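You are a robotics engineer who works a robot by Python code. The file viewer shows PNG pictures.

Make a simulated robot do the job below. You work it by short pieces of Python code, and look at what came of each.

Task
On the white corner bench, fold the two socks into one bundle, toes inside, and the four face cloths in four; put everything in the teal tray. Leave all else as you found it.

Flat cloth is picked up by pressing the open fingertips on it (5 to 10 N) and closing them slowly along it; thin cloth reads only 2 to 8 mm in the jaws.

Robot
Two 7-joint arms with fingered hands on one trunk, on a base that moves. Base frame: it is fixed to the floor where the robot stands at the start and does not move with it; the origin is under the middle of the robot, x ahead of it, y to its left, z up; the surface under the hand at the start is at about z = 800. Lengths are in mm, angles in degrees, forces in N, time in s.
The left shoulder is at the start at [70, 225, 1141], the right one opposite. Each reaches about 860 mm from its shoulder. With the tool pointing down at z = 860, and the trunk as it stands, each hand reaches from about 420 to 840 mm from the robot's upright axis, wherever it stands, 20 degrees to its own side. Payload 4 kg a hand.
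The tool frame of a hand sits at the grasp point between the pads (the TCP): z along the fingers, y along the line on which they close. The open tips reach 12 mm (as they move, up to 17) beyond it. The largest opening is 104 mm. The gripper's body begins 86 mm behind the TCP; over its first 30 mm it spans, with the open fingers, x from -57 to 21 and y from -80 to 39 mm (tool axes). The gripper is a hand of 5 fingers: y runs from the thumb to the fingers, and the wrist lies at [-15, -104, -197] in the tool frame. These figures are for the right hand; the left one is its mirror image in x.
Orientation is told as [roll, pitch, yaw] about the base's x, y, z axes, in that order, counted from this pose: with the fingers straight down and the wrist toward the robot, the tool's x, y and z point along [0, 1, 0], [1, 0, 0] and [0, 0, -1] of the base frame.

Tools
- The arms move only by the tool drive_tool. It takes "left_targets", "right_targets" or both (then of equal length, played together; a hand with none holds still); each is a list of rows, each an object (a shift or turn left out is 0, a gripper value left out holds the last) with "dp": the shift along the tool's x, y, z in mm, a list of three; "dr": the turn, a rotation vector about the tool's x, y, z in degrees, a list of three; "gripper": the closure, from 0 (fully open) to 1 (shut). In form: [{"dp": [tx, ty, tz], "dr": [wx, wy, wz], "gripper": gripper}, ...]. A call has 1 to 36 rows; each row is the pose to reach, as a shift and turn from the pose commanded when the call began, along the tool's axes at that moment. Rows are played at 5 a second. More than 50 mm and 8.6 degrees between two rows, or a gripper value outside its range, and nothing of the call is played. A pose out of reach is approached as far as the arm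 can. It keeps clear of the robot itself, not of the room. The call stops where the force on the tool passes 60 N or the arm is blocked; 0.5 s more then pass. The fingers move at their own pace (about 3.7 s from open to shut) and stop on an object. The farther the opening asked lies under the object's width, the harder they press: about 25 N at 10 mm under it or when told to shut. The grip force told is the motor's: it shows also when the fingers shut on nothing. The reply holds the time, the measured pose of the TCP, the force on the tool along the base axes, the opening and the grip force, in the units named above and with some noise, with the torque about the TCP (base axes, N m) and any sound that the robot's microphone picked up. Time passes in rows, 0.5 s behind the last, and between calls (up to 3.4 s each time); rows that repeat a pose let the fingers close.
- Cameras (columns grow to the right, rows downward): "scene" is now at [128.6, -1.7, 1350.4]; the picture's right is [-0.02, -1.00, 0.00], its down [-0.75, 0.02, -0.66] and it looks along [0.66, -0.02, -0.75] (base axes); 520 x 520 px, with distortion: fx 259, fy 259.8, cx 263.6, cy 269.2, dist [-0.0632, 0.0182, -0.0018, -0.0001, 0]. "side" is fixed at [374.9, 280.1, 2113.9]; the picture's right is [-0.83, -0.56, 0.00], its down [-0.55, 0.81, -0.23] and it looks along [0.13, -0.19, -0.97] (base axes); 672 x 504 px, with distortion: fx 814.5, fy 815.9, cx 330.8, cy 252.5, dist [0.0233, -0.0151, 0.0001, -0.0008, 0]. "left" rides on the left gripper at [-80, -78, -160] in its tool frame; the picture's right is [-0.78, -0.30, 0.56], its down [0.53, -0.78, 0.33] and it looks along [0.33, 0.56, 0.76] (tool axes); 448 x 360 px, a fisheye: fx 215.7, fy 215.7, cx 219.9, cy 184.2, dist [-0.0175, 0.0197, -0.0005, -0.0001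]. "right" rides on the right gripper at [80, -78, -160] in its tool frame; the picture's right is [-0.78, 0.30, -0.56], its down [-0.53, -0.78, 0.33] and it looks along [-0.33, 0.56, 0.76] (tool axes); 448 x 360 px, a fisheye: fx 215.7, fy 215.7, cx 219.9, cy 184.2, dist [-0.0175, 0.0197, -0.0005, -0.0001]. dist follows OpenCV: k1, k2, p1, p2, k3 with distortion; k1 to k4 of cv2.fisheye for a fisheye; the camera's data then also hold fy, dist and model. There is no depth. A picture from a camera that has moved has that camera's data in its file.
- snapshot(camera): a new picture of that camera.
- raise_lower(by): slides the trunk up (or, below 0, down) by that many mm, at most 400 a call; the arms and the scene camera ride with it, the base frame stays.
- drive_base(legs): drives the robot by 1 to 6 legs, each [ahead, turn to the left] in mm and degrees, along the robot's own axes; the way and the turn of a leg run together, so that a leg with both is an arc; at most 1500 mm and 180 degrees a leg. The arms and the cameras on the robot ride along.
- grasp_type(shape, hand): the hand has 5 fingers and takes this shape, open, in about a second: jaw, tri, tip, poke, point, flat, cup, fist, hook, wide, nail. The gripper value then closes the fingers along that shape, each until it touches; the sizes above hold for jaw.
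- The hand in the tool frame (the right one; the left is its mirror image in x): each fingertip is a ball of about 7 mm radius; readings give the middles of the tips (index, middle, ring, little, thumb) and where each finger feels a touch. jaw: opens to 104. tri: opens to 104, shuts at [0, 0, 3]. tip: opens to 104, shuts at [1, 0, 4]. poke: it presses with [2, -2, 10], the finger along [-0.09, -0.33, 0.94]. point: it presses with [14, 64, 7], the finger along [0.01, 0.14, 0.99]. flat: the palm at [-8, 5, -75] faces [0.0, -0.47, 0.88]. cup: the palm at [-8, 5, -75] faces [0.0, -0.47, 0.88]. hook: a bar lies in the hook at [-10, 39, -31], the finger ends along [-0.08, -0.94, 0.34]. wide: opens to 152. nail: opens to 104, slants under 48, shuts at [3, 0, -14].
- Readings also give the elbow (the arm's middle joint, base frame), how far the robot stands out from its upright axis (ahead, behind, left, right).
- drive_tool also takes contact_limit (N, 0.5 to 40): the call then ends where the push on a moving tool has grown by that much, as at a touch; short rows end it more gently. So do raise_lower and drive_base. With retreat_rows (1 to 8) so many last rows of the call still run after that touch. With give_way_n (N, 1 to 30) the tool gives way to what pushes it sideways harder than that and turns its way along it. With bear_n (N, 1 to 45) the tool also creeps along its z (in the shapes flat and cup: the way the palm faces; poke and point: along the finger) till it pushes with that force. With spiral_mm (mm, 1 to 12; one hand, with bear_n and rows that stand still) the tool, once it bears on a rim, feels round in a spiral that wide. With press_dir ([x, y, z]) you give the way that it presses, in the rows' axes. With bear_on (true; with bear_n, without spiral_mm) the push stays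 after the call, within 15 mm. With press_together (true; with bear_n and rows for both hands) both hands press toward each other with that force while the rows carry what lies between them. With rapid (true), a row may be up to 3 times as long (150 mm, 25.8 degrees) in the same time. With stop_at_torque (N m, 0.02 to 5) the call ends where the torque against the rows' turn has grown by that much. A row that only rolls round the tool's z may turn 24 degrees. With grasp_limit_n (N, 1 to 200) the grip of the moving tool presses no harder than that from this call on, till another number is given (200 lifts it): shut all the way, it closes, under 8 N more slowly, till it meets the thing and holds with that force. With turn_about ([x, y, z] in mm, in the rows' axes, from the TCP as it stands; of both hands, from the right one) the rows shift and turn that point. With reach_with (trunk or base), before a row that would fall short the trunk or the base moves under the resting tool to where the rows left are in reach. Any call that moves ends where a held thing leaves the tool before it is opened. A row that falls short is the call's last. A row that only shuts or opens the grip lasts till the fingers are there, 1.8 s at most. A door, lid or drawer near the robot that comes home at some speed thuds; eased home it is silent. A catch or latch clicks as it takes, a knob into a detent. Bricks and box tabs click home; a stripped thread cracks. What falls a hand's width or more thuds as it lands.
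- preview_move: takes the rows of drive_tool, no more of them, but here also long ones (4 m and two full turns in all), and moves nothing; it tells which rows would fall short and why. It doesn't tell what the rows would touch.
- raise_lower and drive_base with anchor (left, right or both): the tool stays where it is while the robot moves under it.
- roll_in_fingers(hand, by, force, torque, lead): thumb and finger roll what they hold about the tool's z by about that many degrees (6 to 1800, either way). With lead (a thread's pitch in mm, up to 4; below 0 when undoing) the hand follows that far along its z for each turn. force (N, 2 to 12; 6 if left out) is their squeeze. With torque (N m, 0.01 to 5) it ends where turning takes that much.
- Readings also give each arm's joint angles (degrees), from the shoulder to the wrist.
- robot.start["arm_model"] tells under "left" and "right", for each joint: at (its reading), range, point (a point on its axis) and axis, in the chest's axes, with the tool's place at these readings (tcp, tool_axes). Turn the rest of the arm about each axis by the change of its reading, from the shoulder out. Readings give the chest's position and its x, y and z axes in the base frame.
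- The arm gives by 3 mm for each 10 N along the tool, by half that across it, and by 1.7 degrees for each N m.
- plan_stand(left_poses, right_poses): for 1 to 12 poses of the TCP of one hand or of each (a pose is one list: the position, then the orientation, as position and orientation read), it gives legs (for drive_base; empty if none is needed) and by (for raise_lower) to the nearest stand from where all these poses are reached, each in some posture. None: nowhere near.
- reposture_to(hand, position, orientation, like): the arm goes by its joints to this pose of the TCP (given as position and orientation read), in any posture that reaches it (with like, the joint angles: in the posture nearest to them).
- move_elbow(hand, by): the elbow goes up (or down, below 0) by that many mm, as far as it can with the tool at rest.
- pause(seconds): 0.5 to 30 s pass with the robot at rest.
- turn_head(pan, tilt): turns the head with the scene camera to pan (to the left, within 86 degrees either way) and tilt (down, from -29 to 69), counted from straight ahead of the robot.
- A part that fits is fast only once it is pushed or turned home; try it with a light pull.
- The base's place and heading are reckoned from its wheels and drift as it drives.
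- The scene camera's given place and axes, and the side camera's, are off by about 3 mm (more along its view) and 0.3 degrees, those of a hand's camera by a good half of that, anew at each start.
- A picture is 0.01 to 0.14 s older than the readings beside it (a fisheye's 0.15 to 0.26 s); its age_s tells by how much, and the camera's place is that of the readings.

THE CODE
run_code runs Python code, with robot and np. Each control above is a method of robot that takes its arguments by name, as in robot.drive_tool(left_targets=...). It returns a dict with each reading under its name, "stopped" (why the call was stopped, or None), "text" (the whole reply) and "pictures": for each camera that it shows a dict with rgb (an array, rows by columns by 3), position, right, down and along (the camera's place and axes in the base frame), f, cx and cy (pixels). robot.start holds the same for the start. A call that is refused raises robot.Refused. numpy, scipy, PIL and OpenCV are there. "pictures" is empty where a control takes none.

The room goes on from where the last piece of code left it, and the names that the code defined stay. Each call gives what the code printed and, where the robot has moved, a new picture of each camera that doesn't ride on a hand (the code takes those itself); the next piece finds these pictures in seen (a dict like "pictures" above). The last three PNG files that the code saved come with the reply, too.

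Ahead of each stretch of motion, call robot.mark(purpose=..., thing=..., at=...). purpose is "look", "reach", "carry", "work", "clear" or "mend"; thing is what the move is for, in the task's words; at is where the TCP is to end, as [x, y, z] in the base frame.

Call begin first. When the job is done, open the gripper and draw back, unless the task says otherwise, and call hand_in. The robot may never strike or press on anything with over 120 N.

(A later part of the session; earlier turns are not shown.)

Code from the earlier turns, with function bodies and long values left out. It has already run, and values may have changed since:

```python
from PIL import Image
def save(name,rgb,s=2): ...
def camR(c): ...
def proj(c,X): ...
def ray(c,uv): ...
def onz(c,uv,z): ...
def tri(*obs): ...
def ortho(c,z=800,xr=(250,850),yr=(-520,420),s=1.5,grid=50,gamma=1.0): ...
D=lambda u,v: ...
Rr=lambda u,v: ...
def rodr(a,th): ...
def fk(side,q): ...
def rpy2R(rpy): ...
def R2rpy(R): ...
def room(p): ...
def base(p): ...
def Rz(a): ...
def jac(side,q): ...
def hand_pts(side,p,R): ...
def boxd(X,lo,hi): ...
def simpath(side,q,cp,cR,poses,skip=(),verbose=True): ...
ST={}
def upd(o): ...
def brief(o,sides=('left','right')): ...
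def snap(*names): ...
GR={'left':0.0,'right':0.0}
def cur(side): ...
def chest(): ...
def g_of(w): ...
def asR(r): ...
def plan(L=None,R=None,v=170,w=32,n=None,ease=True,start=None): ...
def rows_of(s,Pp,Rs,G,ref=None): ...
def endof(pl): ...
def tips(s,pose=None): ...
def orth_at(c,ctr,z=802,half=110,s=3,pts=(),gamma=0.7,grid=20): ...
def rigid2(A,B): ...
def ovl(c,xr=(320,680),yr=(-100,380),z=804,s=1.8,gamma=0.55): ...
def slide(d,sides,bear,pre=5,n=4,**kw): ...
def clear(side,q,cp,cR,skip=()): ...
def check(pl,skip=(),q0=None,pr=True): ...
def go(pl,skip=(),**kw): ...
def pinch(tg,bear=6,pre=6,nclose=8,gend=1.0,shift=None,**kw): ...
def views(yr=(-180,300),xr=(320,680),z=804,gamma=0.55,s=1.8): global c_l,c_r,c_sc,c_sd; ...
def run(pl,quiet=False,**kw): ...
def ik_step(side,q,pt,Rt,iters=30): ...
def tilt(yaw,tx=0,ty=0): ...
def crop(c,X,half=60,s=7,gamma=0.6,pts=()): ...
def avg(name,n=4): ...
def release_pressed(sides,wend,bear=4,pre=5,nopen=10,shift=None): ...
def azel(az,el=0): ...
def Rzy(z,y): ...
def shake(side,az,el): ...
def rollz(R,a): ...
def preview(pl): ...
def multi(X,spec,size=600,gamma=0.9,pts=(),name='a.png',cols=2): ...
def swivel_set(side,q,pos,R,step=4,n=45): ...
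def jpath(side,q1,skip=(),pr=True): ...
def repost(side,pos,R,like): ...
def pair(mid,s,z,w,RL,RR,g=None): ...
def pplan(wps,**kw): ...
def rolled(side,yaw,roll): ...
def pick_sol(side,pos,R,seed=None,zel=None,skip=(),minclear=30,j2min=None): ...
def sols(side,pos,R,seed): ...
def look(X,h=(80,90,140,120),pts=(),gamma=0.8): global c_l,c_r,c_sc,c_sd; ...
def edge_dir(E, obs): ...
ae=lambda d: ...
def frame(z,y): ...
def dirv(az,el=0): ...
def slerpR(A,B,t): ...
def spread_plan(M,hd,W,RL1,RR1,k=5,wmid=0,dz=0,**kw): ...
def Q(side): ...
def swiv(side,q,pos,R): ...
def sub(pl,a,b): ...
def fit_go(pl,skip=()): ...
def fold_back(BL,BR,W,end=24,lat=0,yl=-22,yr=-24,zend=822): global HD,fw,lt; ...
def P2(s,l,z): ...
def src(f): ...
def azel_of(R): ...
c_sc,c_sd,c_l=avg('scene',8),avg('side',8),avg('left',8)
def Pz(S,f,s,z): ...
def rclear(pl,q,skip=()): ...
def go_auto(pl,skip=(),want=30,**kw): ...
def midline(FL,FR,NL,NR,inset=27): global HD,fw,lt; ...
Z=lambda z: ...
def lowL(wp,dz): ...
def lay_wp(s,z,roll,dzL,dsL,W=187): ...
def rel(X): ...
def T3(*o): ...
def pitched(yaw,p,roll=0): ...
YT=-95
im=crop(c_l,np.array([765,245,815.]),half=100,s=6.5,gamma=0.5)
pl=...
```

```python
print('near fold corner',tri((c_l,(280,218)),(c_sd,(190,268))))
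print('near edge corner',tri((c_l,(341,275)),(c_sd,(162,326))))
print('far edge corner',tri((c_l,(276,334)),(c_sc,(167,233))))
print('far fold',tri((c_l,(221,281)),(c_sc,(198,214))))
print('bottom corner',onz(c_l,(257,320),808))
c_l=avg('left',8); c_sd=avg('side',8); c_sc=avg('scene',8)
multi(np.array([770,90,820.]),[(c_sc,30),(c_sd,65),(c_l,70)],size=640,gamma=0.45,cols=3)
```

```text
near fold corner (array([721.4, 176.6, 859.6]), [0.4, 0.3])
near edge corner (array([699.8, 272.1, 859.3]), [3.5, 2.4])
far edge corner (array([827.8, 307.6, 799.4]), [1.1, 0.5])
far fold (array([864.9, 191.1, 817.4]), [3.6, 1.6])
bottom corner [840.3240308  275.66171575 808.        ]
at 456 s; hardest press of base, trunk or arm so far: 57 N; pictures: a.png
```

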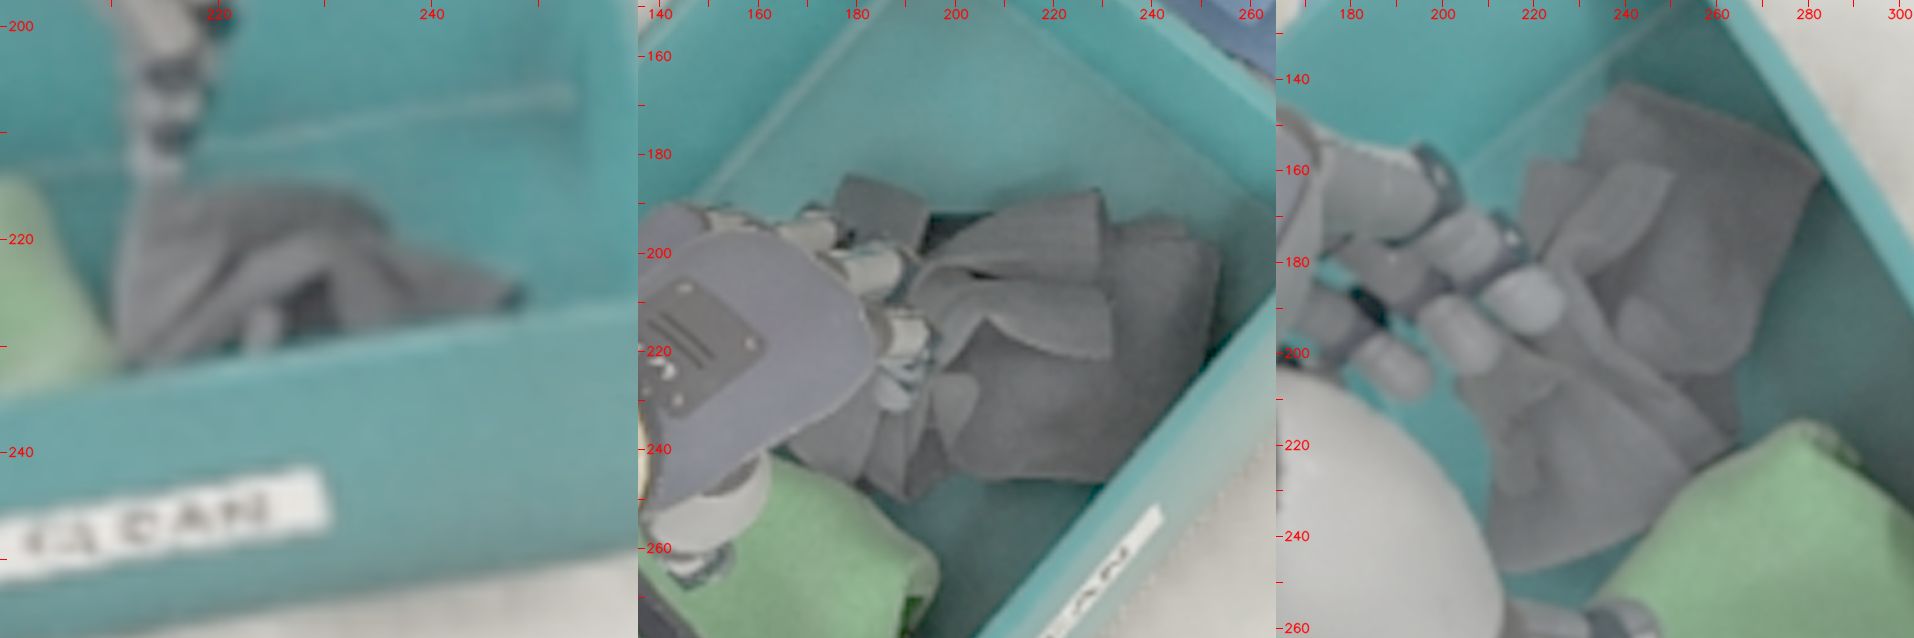

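```python
pl=plan(L=[((725,212,972),rolled('left',-62,8),g_of(40))],v=110,w=34)
robot.mark(purpose='clear',thing='green face cloth',at=[725,212,972])
o=go(pl)
c_l=avg('left',8); c_sd=avg('side',8); c_sc=avg('scene',8)
multi(np.array([775,90,820.]),[(c_sc,28),(c_sd,62),(c_l,62)],size=640,gamma=0.45,cols=3)
multi(np.array([775,235,820.]),[(c_sc,32),(c_sd,72),(c_l,82)],size=640,gamma=0.6,cols=3,name='b.png')
```

```text
left rows 7 maxerr 0.1 q [48, 46, -38, 75, 80, -68, -24] elb [ 459.  498. 1127.] worst ('trayF', 57, 0) min|j6| 68
hands gap min 326 at 0 OK
t 458.1 stopped: None
  left [724.6, 211.5, 972.0] [-7.9, -0.5, -62.2] F [0.3, 0.0, -2.4] w 41.4 gf 0.0 q [48, 46, -37, 75, 80, -68, -25] elb [457.0, 498.0, 1124.0]
  * left joints allow a turn about the tool's z of: [60.0, -170.0]
  * hardest press of base, trunk or arm so far: 57 N
  * stops so far: 2
at 458 s; hardest press of base, trunk or arm so far: 57 N; pictures: scene, side, a.png, b.png
```

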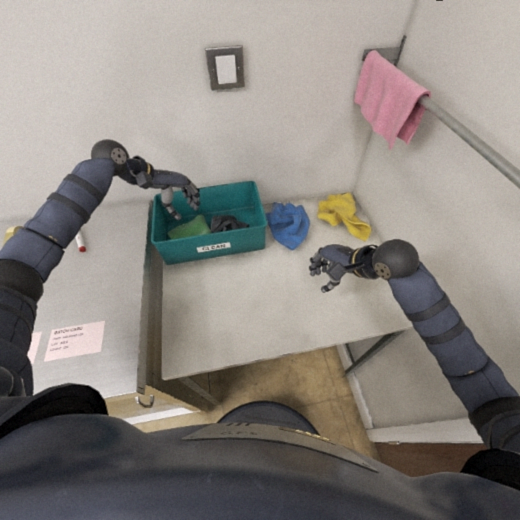

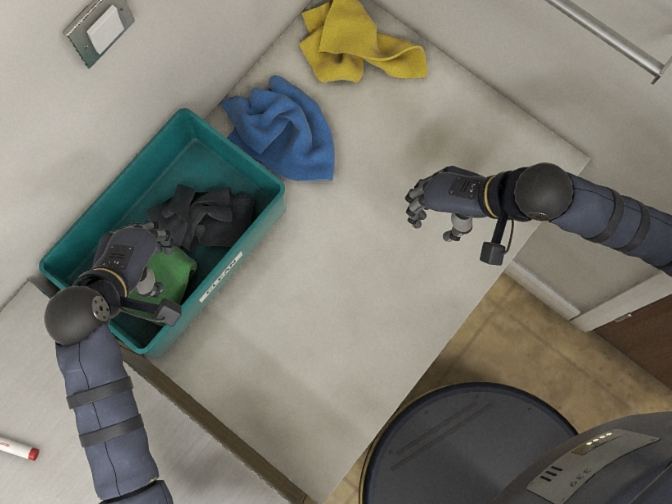

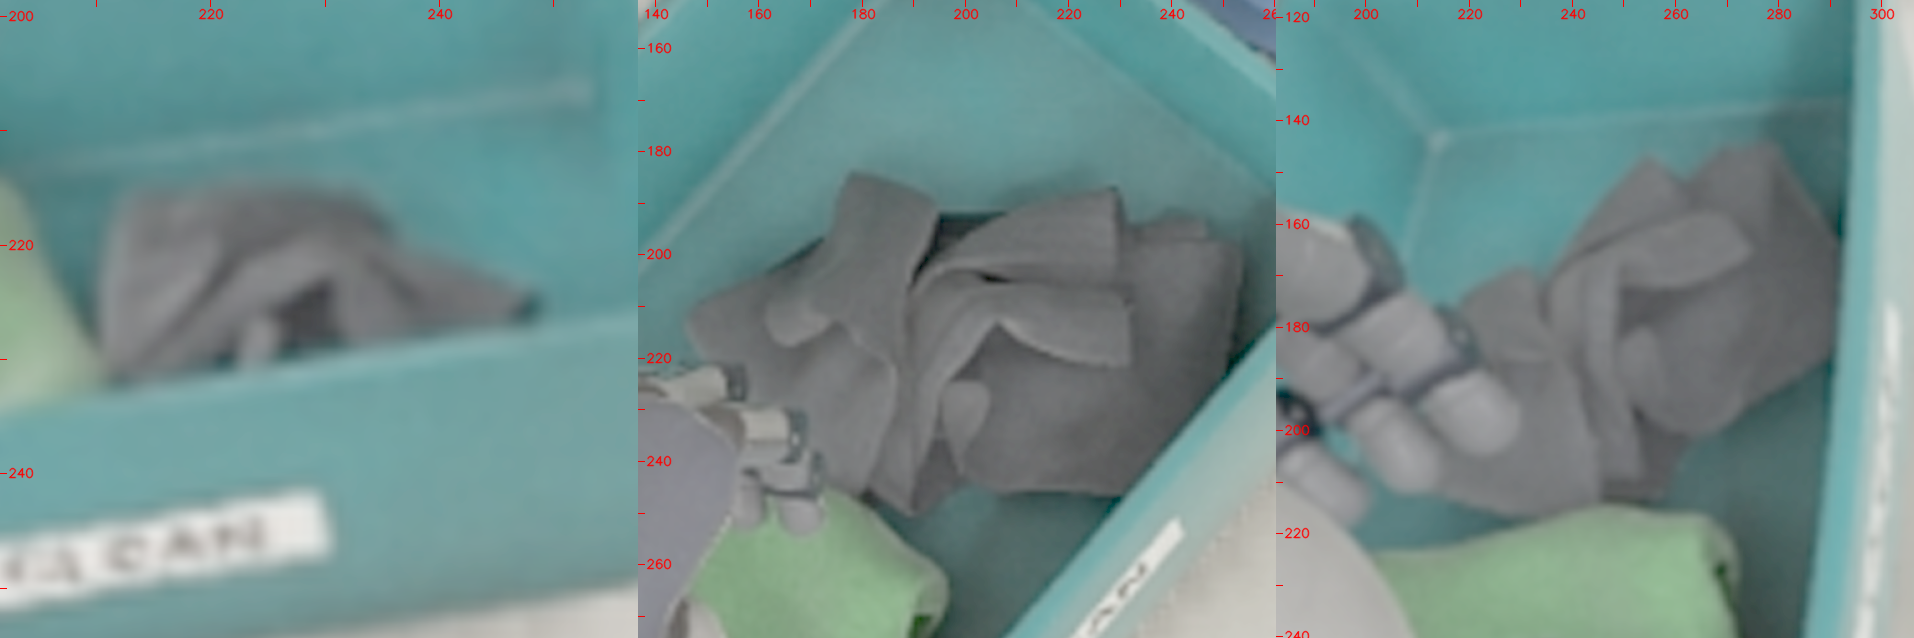

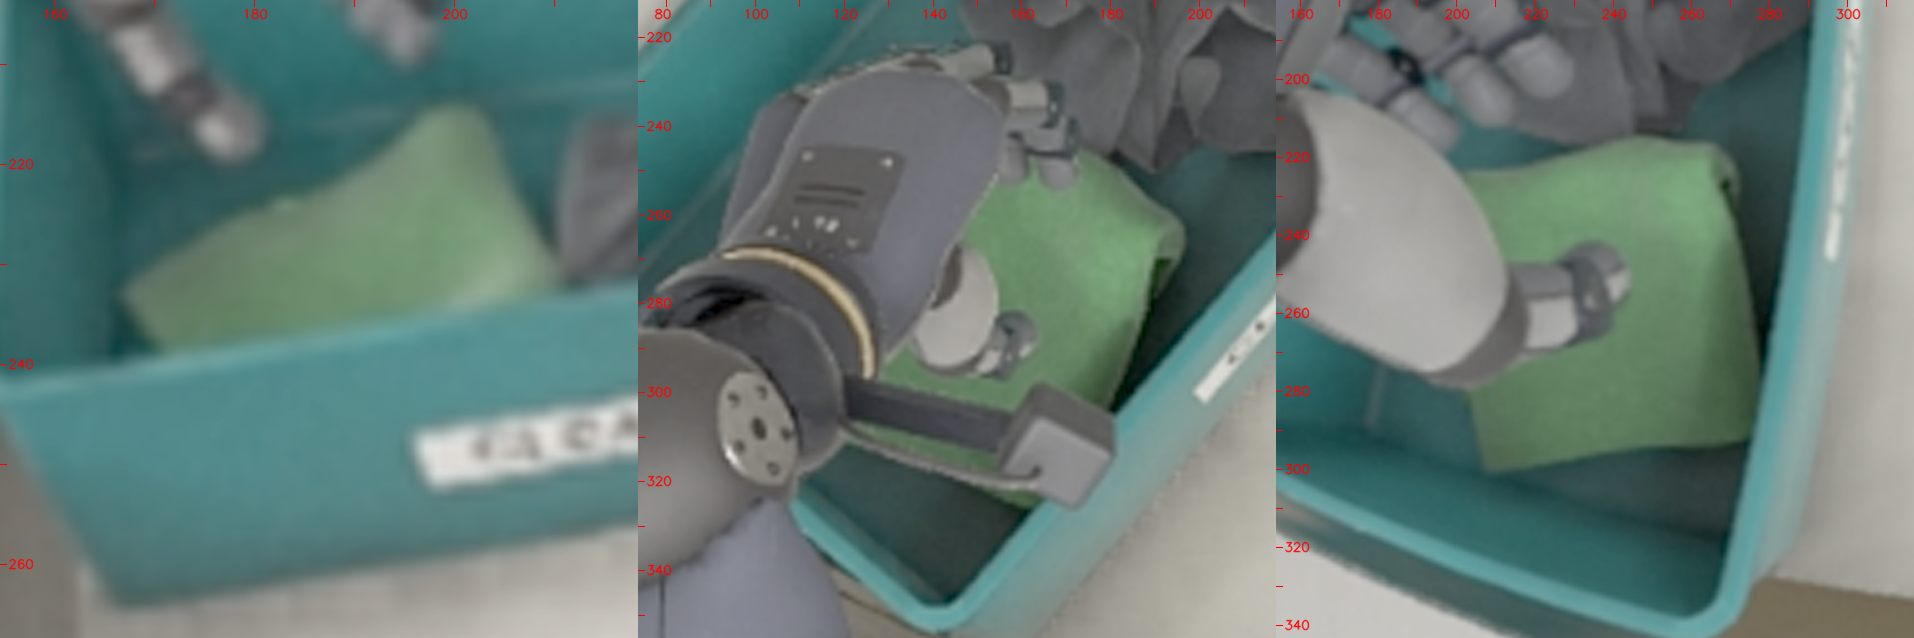

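```python
import os,glob
print(sorted([(os.path.getmtime(f),f) for f in glob.glob('*.png')]))
print(robot.start['pictures'].keys())
c0=robot.start['pictures']['side']; im=c0['rgb']; im=(255*(im/255.)**0.6).astype(np.uint8)
Image.fromarray(im).resize((1344,1008),Image.BICUBIC).save('a.png')
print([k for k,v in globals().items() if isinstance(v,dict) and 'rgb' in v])
```

```text
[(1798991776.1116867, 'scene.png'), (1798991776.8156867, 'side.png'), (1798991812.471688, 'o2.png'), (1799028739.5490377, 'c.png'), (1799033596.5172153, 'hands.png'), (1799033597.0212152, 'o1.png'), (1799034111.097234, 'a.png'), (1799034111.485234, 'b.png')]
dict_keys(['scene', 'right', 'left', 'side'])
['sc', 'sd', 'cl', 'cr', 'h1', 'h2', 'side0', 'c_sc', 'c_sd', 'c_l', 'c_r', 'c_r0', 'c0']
at 458 s; hardest press of base, trunk or arm so far: 57 N; pictures: a.png
```

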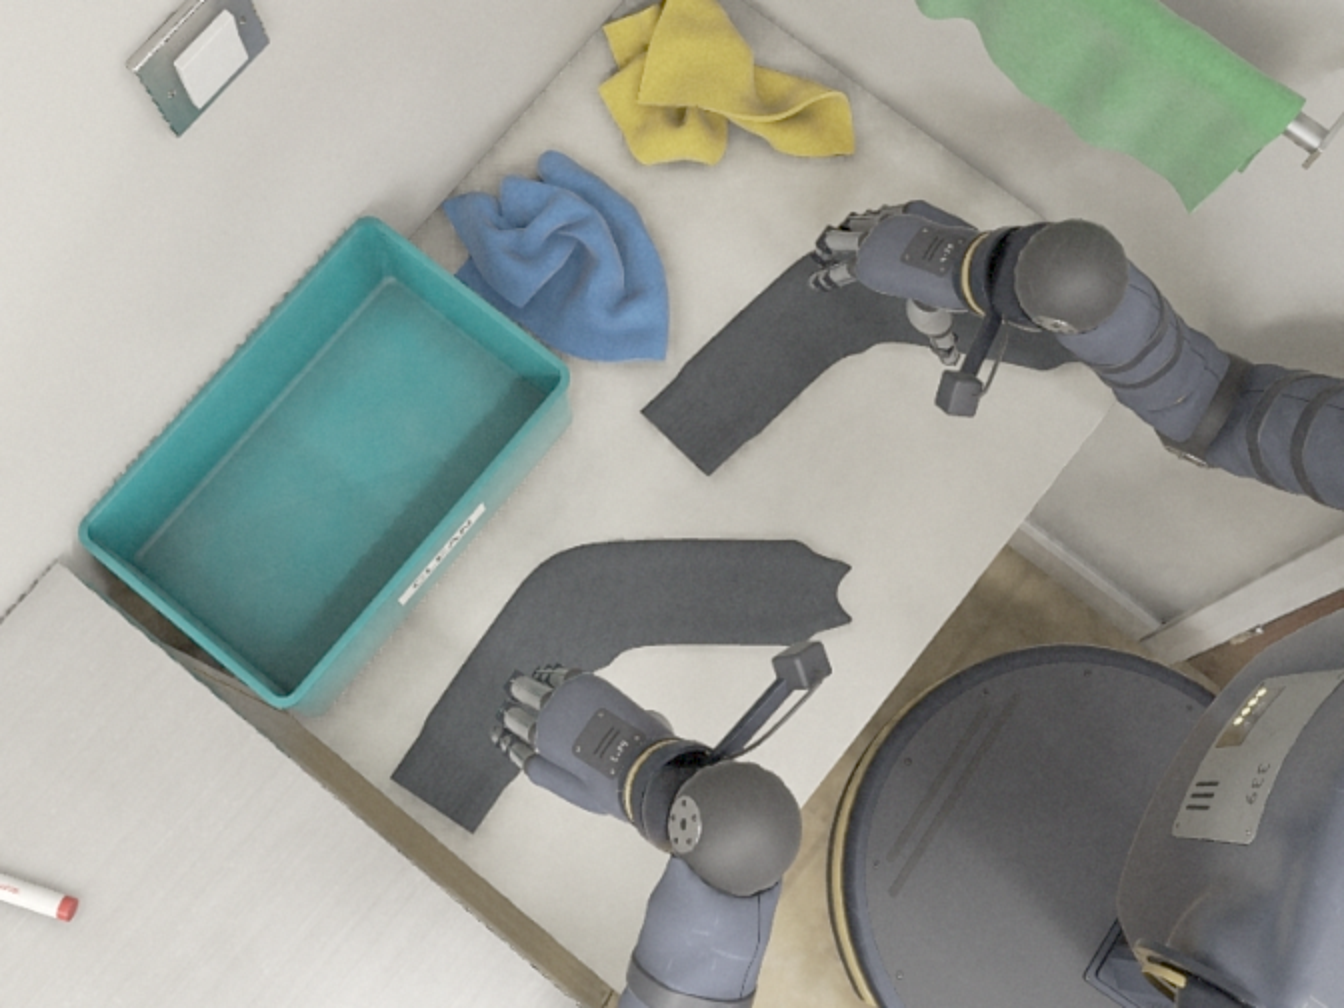

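```python
pl=plan(L=[((785,165,935),rolled('left',-60,5),g_of(40)),((808,128,893),rolled('left',-58,3),g_of(40))],v=100,w=34)
robot.mark(purpose='mend',thing='socks',at=[808,128,893])
o=go(pl)
c_l=avg('left',10); c_sc=avg('scene',6)
im=crop(c_l,np.array([770,85,825.]),half=85,s=7.5,gamma=1.0).astype(float)
im=np.clip((im-15)/(110-15),0,1)**0.8*255
Image.fromarray(im.astype(np.uint8)).save('a.png')
```

```text
left rows 9 maxerr 0.2 q [60, 22, -43, 34, 72, -56, -40] elb [ 492.  353. 1133.] worst ('trayB', 4, 8) min|j6| 56
hands gap min 303 at 8 OK
t 460.3 stopped: None
  left [808.0, 128.8, 891.8] [-3.3, 0.4, -58.0] F [0.7, 0.0, 0.4] w 41.4 gf 0.1 q [61, 21, -42, 33, 71, -56, -40] elb [493.0, 350.0, 1134.0]
  * left joints allow a turn about the tool's z of: [10.0, -100.0]
  * hardest press of base, trunk or arm so far: 57 N
  * stops so far: 2
at 460 s; hardest press of base, trunk or arm so far: 57 N; pictures: scene, side, a.png
```

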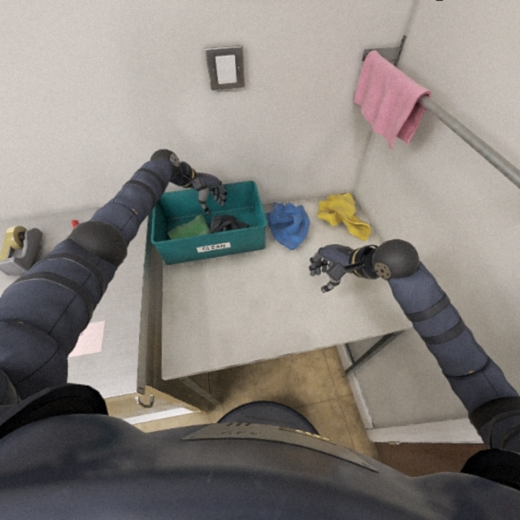

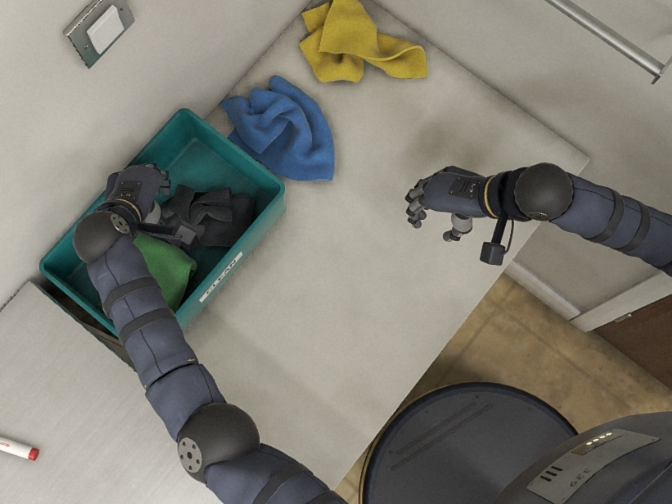

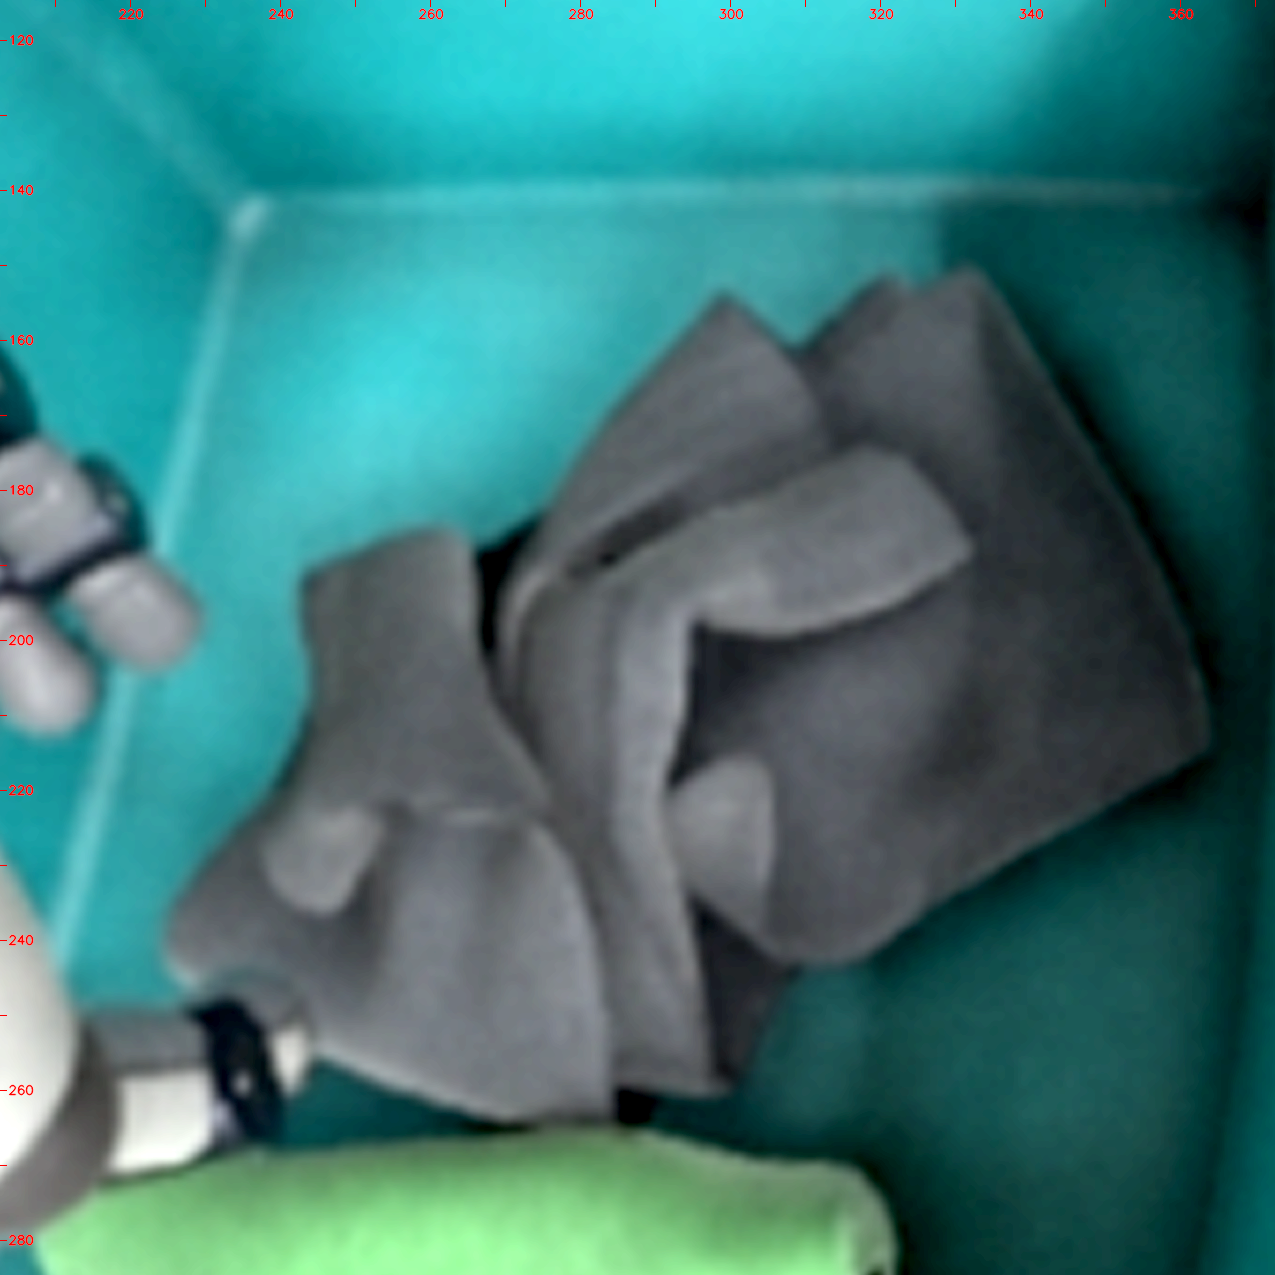

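```python
for nm,obs in [('A outer',[(c_l,(299,154)),(c_sd,(228,187)),(c_sc,(248,225))]),
 ('A inner',[(c_l,(313,173)),(c_sd,(229,203))]),
 ('B outer',[(c_l,(332,187)),(c_sd,(232,221))]),
 ('B inner',[(c_l,(320,175)),(c_sd,(231,208))]),
 ('B elbow',[(c_l,(295,198)),(c_sd,(206,212)),(c_sc,(230,222))]),
 ('conv',[(c_l,(272,194)),(c_sd,(192,205))]),
 ('toe',[(c_l,(303,216)),(c_sd,(203,225)),(c_sc,(224.5,226.5))]),
 ('fold R',[(c_l,(332,150)),(c_sd,(254,199))]),
 ('left pt',[(c_l,(299,260)),(c_sd,(190,250))]),
 ('flap far',[(c_l,(243,192)),(c_sd,(177,185))]),
 ('flap near',[(c_l,(265,186)),(c_sd,(194,192))]),
 ('toe2',[(c_l,(245,236)),(c_sd,(164,216))]),
 ('green fold corner',[(c_l,(318,274)),(c_sd,(193,264))])]:
    X,e=tri(*obs); print(nm,X.round(),e)
multi(np.array([765,65,830.]),[(c_sc,18),(c_sd,40),(c_l,55)],size=640,gamma=0.45,cols=3)
```

```text
A outer [759.  29. 827.] [0.9, 0.1, 0.3]
A inner [744.  49. 817.] [0.4, 0.3]
B outer [719.  72. 830.] [0.5, 0.3]
B inner [734.  55. 825.] [0.3, 0.2]
B elbow [754.  90. 860.] [3.3, 1.0, 0.6]
conv [775.  94. 873.] [0.8, 0.5]
toe [746. 109. 856.] [0.9, 0.7, 0.1]
fold R [717.  17. 812.] [1.6, 1.2]
left pt [752. 150. 814.] [1.2, 0.8]
flap far [834.  72. 817.] [0.0, 0.0]
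flap near [801.  67. 824.] [0.0, 0.0]
toe2 [815. 130. 833.] [0.9, 0.6]
green fold corner [729. 165. 827.] [1.3, 0.8]
at 460 s; hardest press of base, trunk or arm so far: 57 N; pictures: a.png
```

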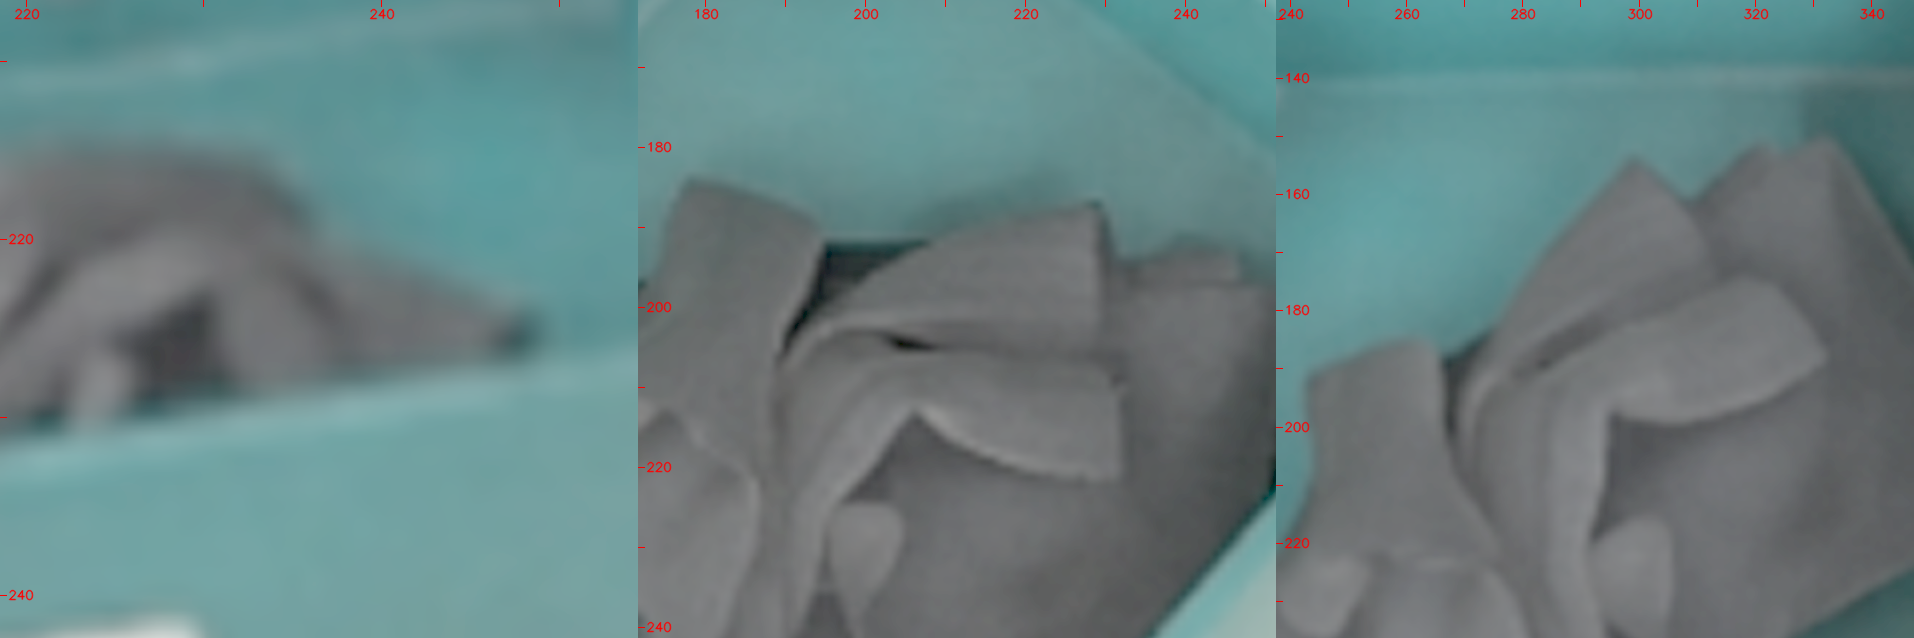

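```python
RL=rolled('left',-48,0)
pl=plan(L=[((765,82,893),RL,g_of(62)),((749,66,868),RL,g_of(64)),((748,65,843),RL,g_of(64))],v=80,w=30)
robot.mark(purpose='mend',thing='socks',at=[748,65,843])
o=go(pl,contact_limit=None) if False else go(pl)
c_l=avg('left',8); c_sc=avg('scene',4); c_sd=avg('side',4)
multi(np.array([750,68,840.]),[(c_sc,24),(c_sd,50),(c_l,75)],size=640,gamma=0.5,cols=3)
```

```text
left rows 10 maxerr 0.2 q [50, 21, -50, 54, 50, -48, -3] elb [ 464.  362. 1083.] worst ('trayB', 7, 0) min|j6| 48
hands gap min 184 at 9 OK
t 462.5 stopped: None
  left [748.8, 65.1, 842.2] [0.2, -0.1, -48.0] F [0.1, 1.0, -0.1] w 61.4 gf 0.0 q [51, 22, -51, 54, 50, -47, -3] elb [465.0, 363.0, 1085.0]
  * left joints allow a turn about the tool's z of: [30.0, -90.0]
  * hardest press of base, trunk or arm so far: 57 N
  * stops so far: 2
at 463 s; hardest press of base, trunk or arm so far: 57 N; pictures: scene, side, a.png
```

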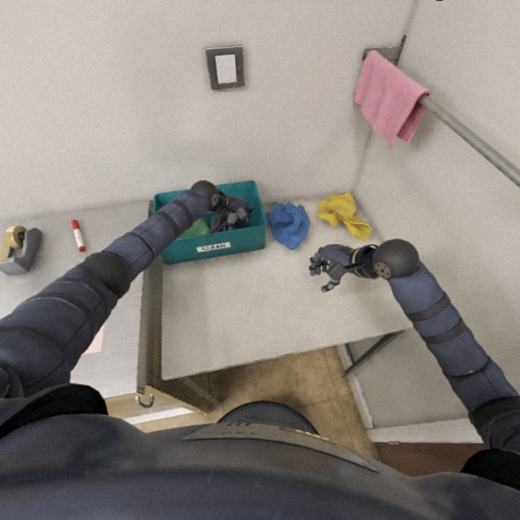

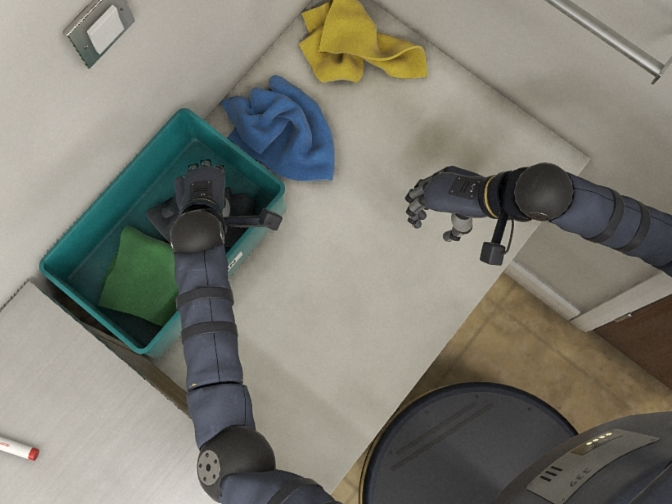

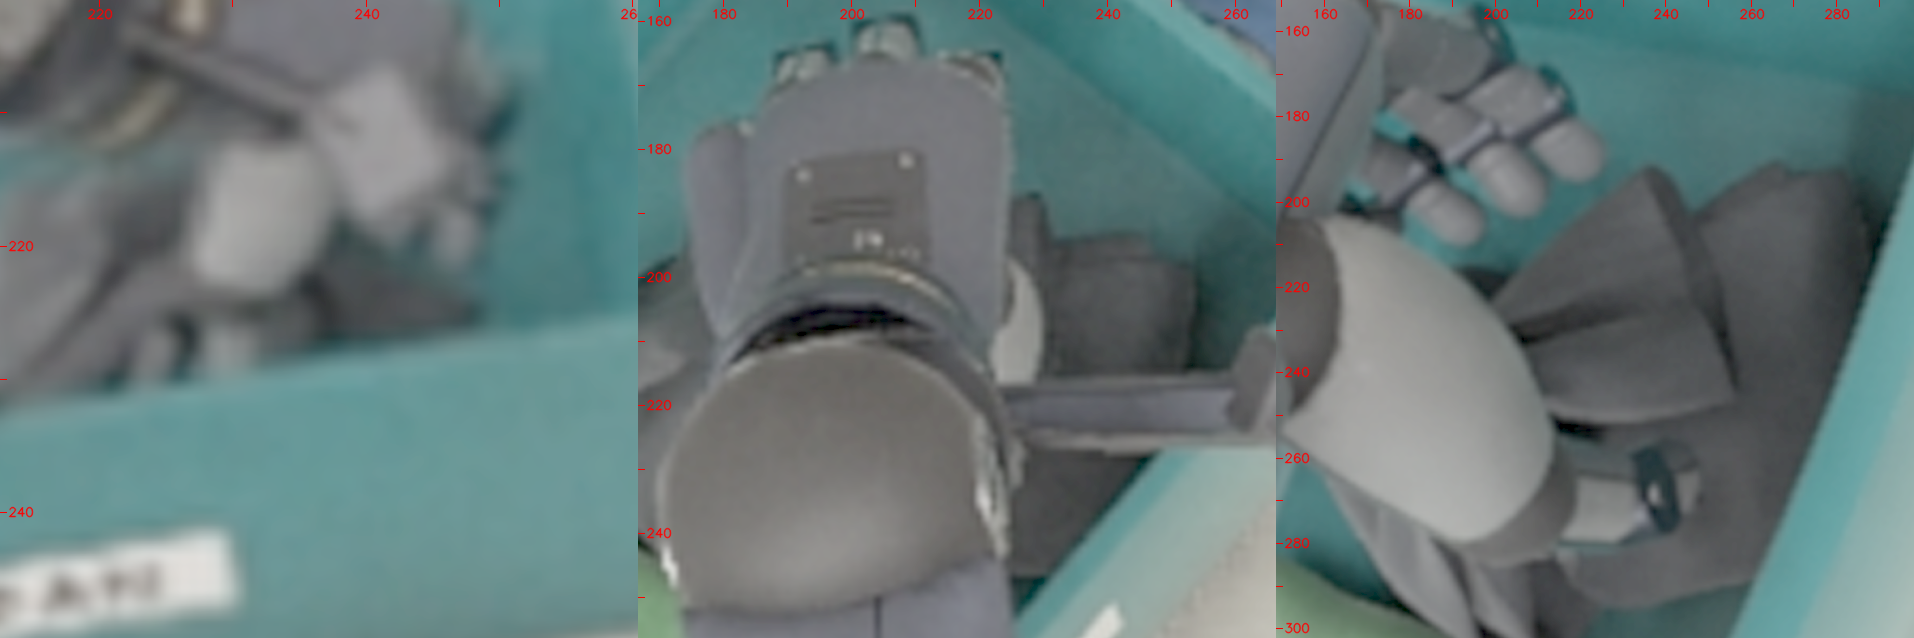

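```python
pL,RL=cur('left')
robot.mark(purpose='mend',thing='socks',at=[749,66,840])
pl=plan(L=[((749.5,66,840),RL,1.0)],n=12,ease=False)
o=go(pl,grasp_limit_n=17)
if ST['left_grip_width']>4:
    pl=plan(L=[((752,78,900),RL,None),((745,95,985),RL,None)],v=90)
    robot.mark(purpose='mend',thing='socks',at=[745,95,985])
    o=go(pl)
look(np.array([760,100,890.]),h=(45,80,120,60),gamma=0.5)
```

```text
left rows 12 maxerr 0.0 q [51, 22, -51, 54, 51, -47, -3] elb [ 465.  362. 1084.] worst ('trayF', 24, 9) min|j6| 47
hands gap min 184 at 0 OK
t 465.9 stopped: None
  left [749.4, 65.6, 840.5] [0.2, -0.1, -48.0] F [-0.2, 0.3, -0.5] w 11.8 gf 17.0 q [51, 22, -51, 54, 51, -47, -3] elb [465.0, 362.0, 1084.0]
  * left joints allow a turn about the tool's z of: [30.0, -90.0]
  * hardest press of base, trunk or arm so far: 57 N
  * stops so far: 2
left rows 10 maxerr 0.2 q [57, 32, -48, 75, 54, -65, 5] elb [ 487.  415. 1127.] worst ('trayF', 27, 0) min|j6| 48
hands gap min 186 at 0 OK
t 468.3 stopped: None
  left [744.7, 96.2, 985.1] [0.2, -0.1, -47.9] F [0.2, -0.5, -2.0] w 5.5 gf 16.8 q [57, 32, -48, 75, 54, -65, 5] elb [486.0, 416.0, 1129.0]
  * left joints allow a turn about the tool's z of: [60.0, -120.0]
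  * hardest press of base, trunk or arm so far: 57 N
  * stops so far: 2
at 469 s; hardest press of base, trunk or arm so far: 57 N; pictures: scene, side, a.png
```

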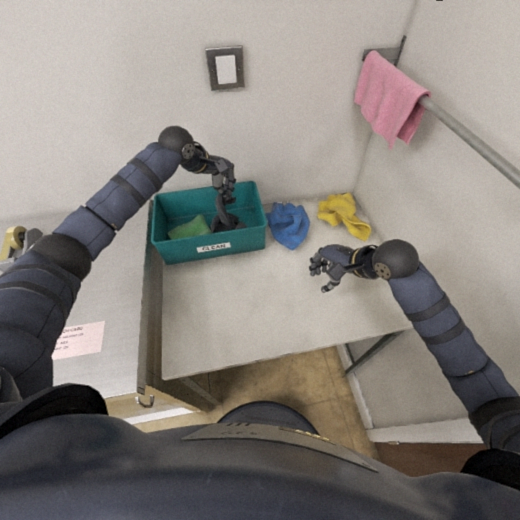

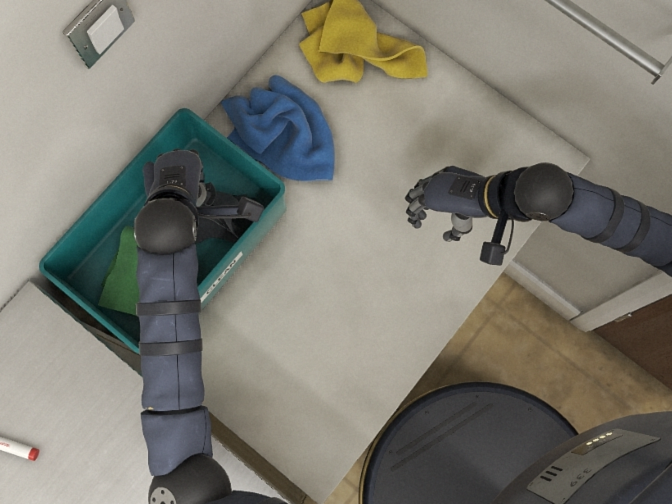

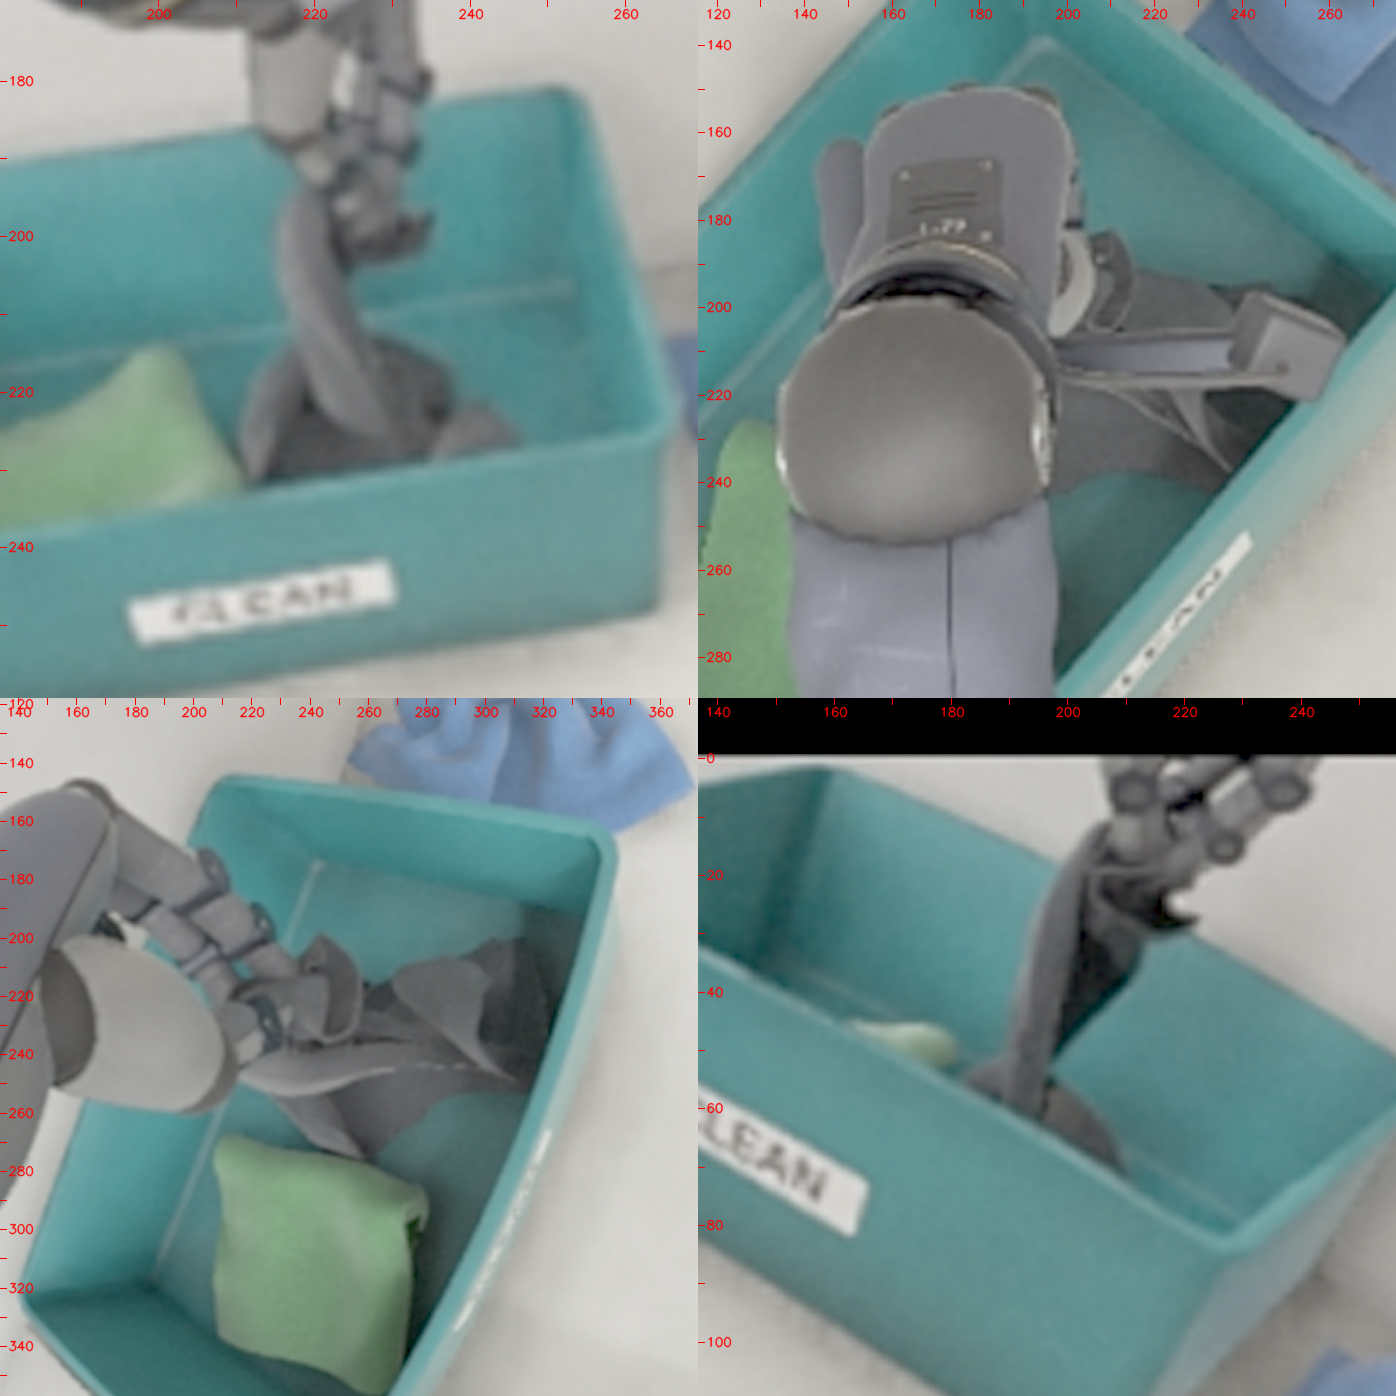

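```python
c_l=avg('left',12); c_r=avg('right',10); c_sc=avg('scene',10)
def enh(c,X,half,size=900,lo=10,hi=120,g=0.75):
    im=crop(c,np.array(X,float),half=half,s=size/(2*half),gamma=1.0).astype(float)
    return (np.clip((im-lo)/(hi-lo),0,1)**g*255).astype(np.uint8)[:size-2,:size-2]
Image.fromarray(np.hstack([enh(c_l,(738,80,880),62),enh(c_sc,(745,90,905),28)])).save('a.png')
```

```text
at 469 s; hardest press of base, trunk or arm so far: 57 N; pictures: a.png
```

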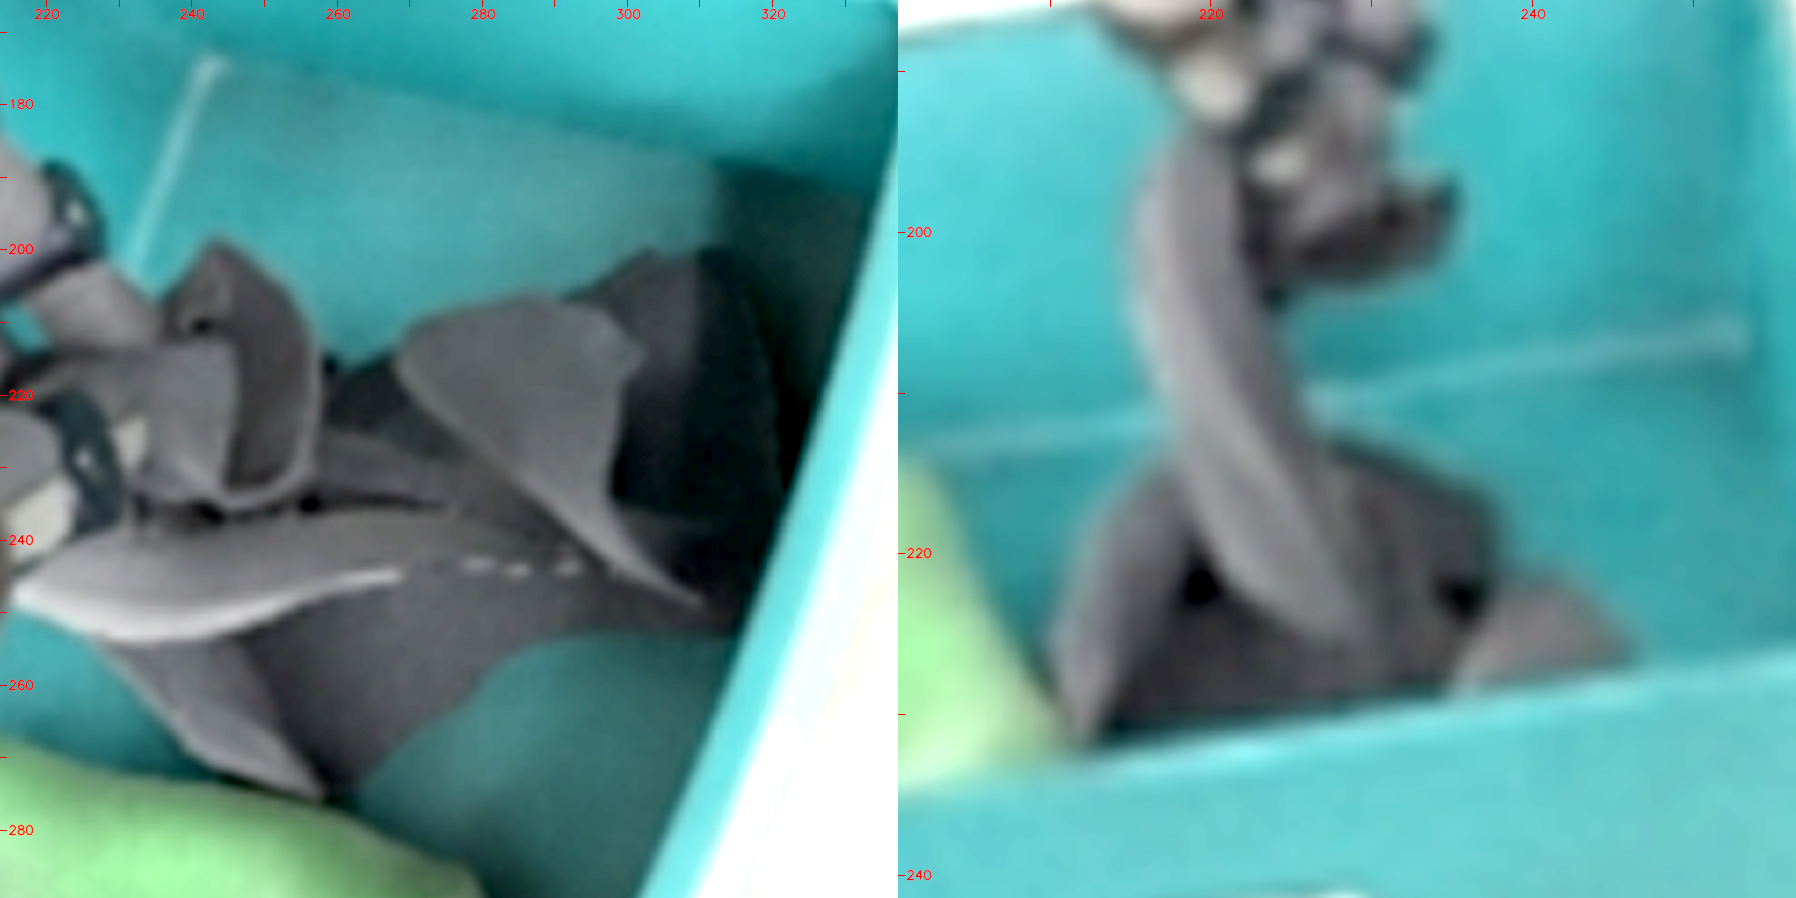

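```python
pl=plan(L=[((738,88,1090),rolled('left',-48,16),None),((700,82,1215),rolled('left',-48,38),None)],v=130,w=30)
robot.mark(purpose='mend',thing='socks',at=[700,82,1215])
o=go(pl)
look(np.array([720,80,1000.]),h=(90,110,150,110),gamma=0.55)
```

```text
left rows 11 maxerr 0.1 q [71, 31, -31, 67, 86, -86, 14] elb [ 513.  401. 1198.] worst ('wallB', 71, 4) min|j6| 66
hands gap min 257 at 0 OK
t 471.5 stopped: None
  left [699.9, 81.5, 1215.0] [-37.7, 0.0, -48.2] F [1.4, 0.9, -0.2] w 5.5 gf 16.9 q [72, 31, -32, 67, 86, -86, 14] elb [514.0, 401.1, 1199.0]
  * left joints allow a turn about the tool's z of: [60.0, -110.0]
  * hardest press of base, trunk or arm so far: 57 N
  * stops so far: 2
at 473 s; hardest press of base, trunk or arm so far: 57 N; pictures: scene, side, a.png
```

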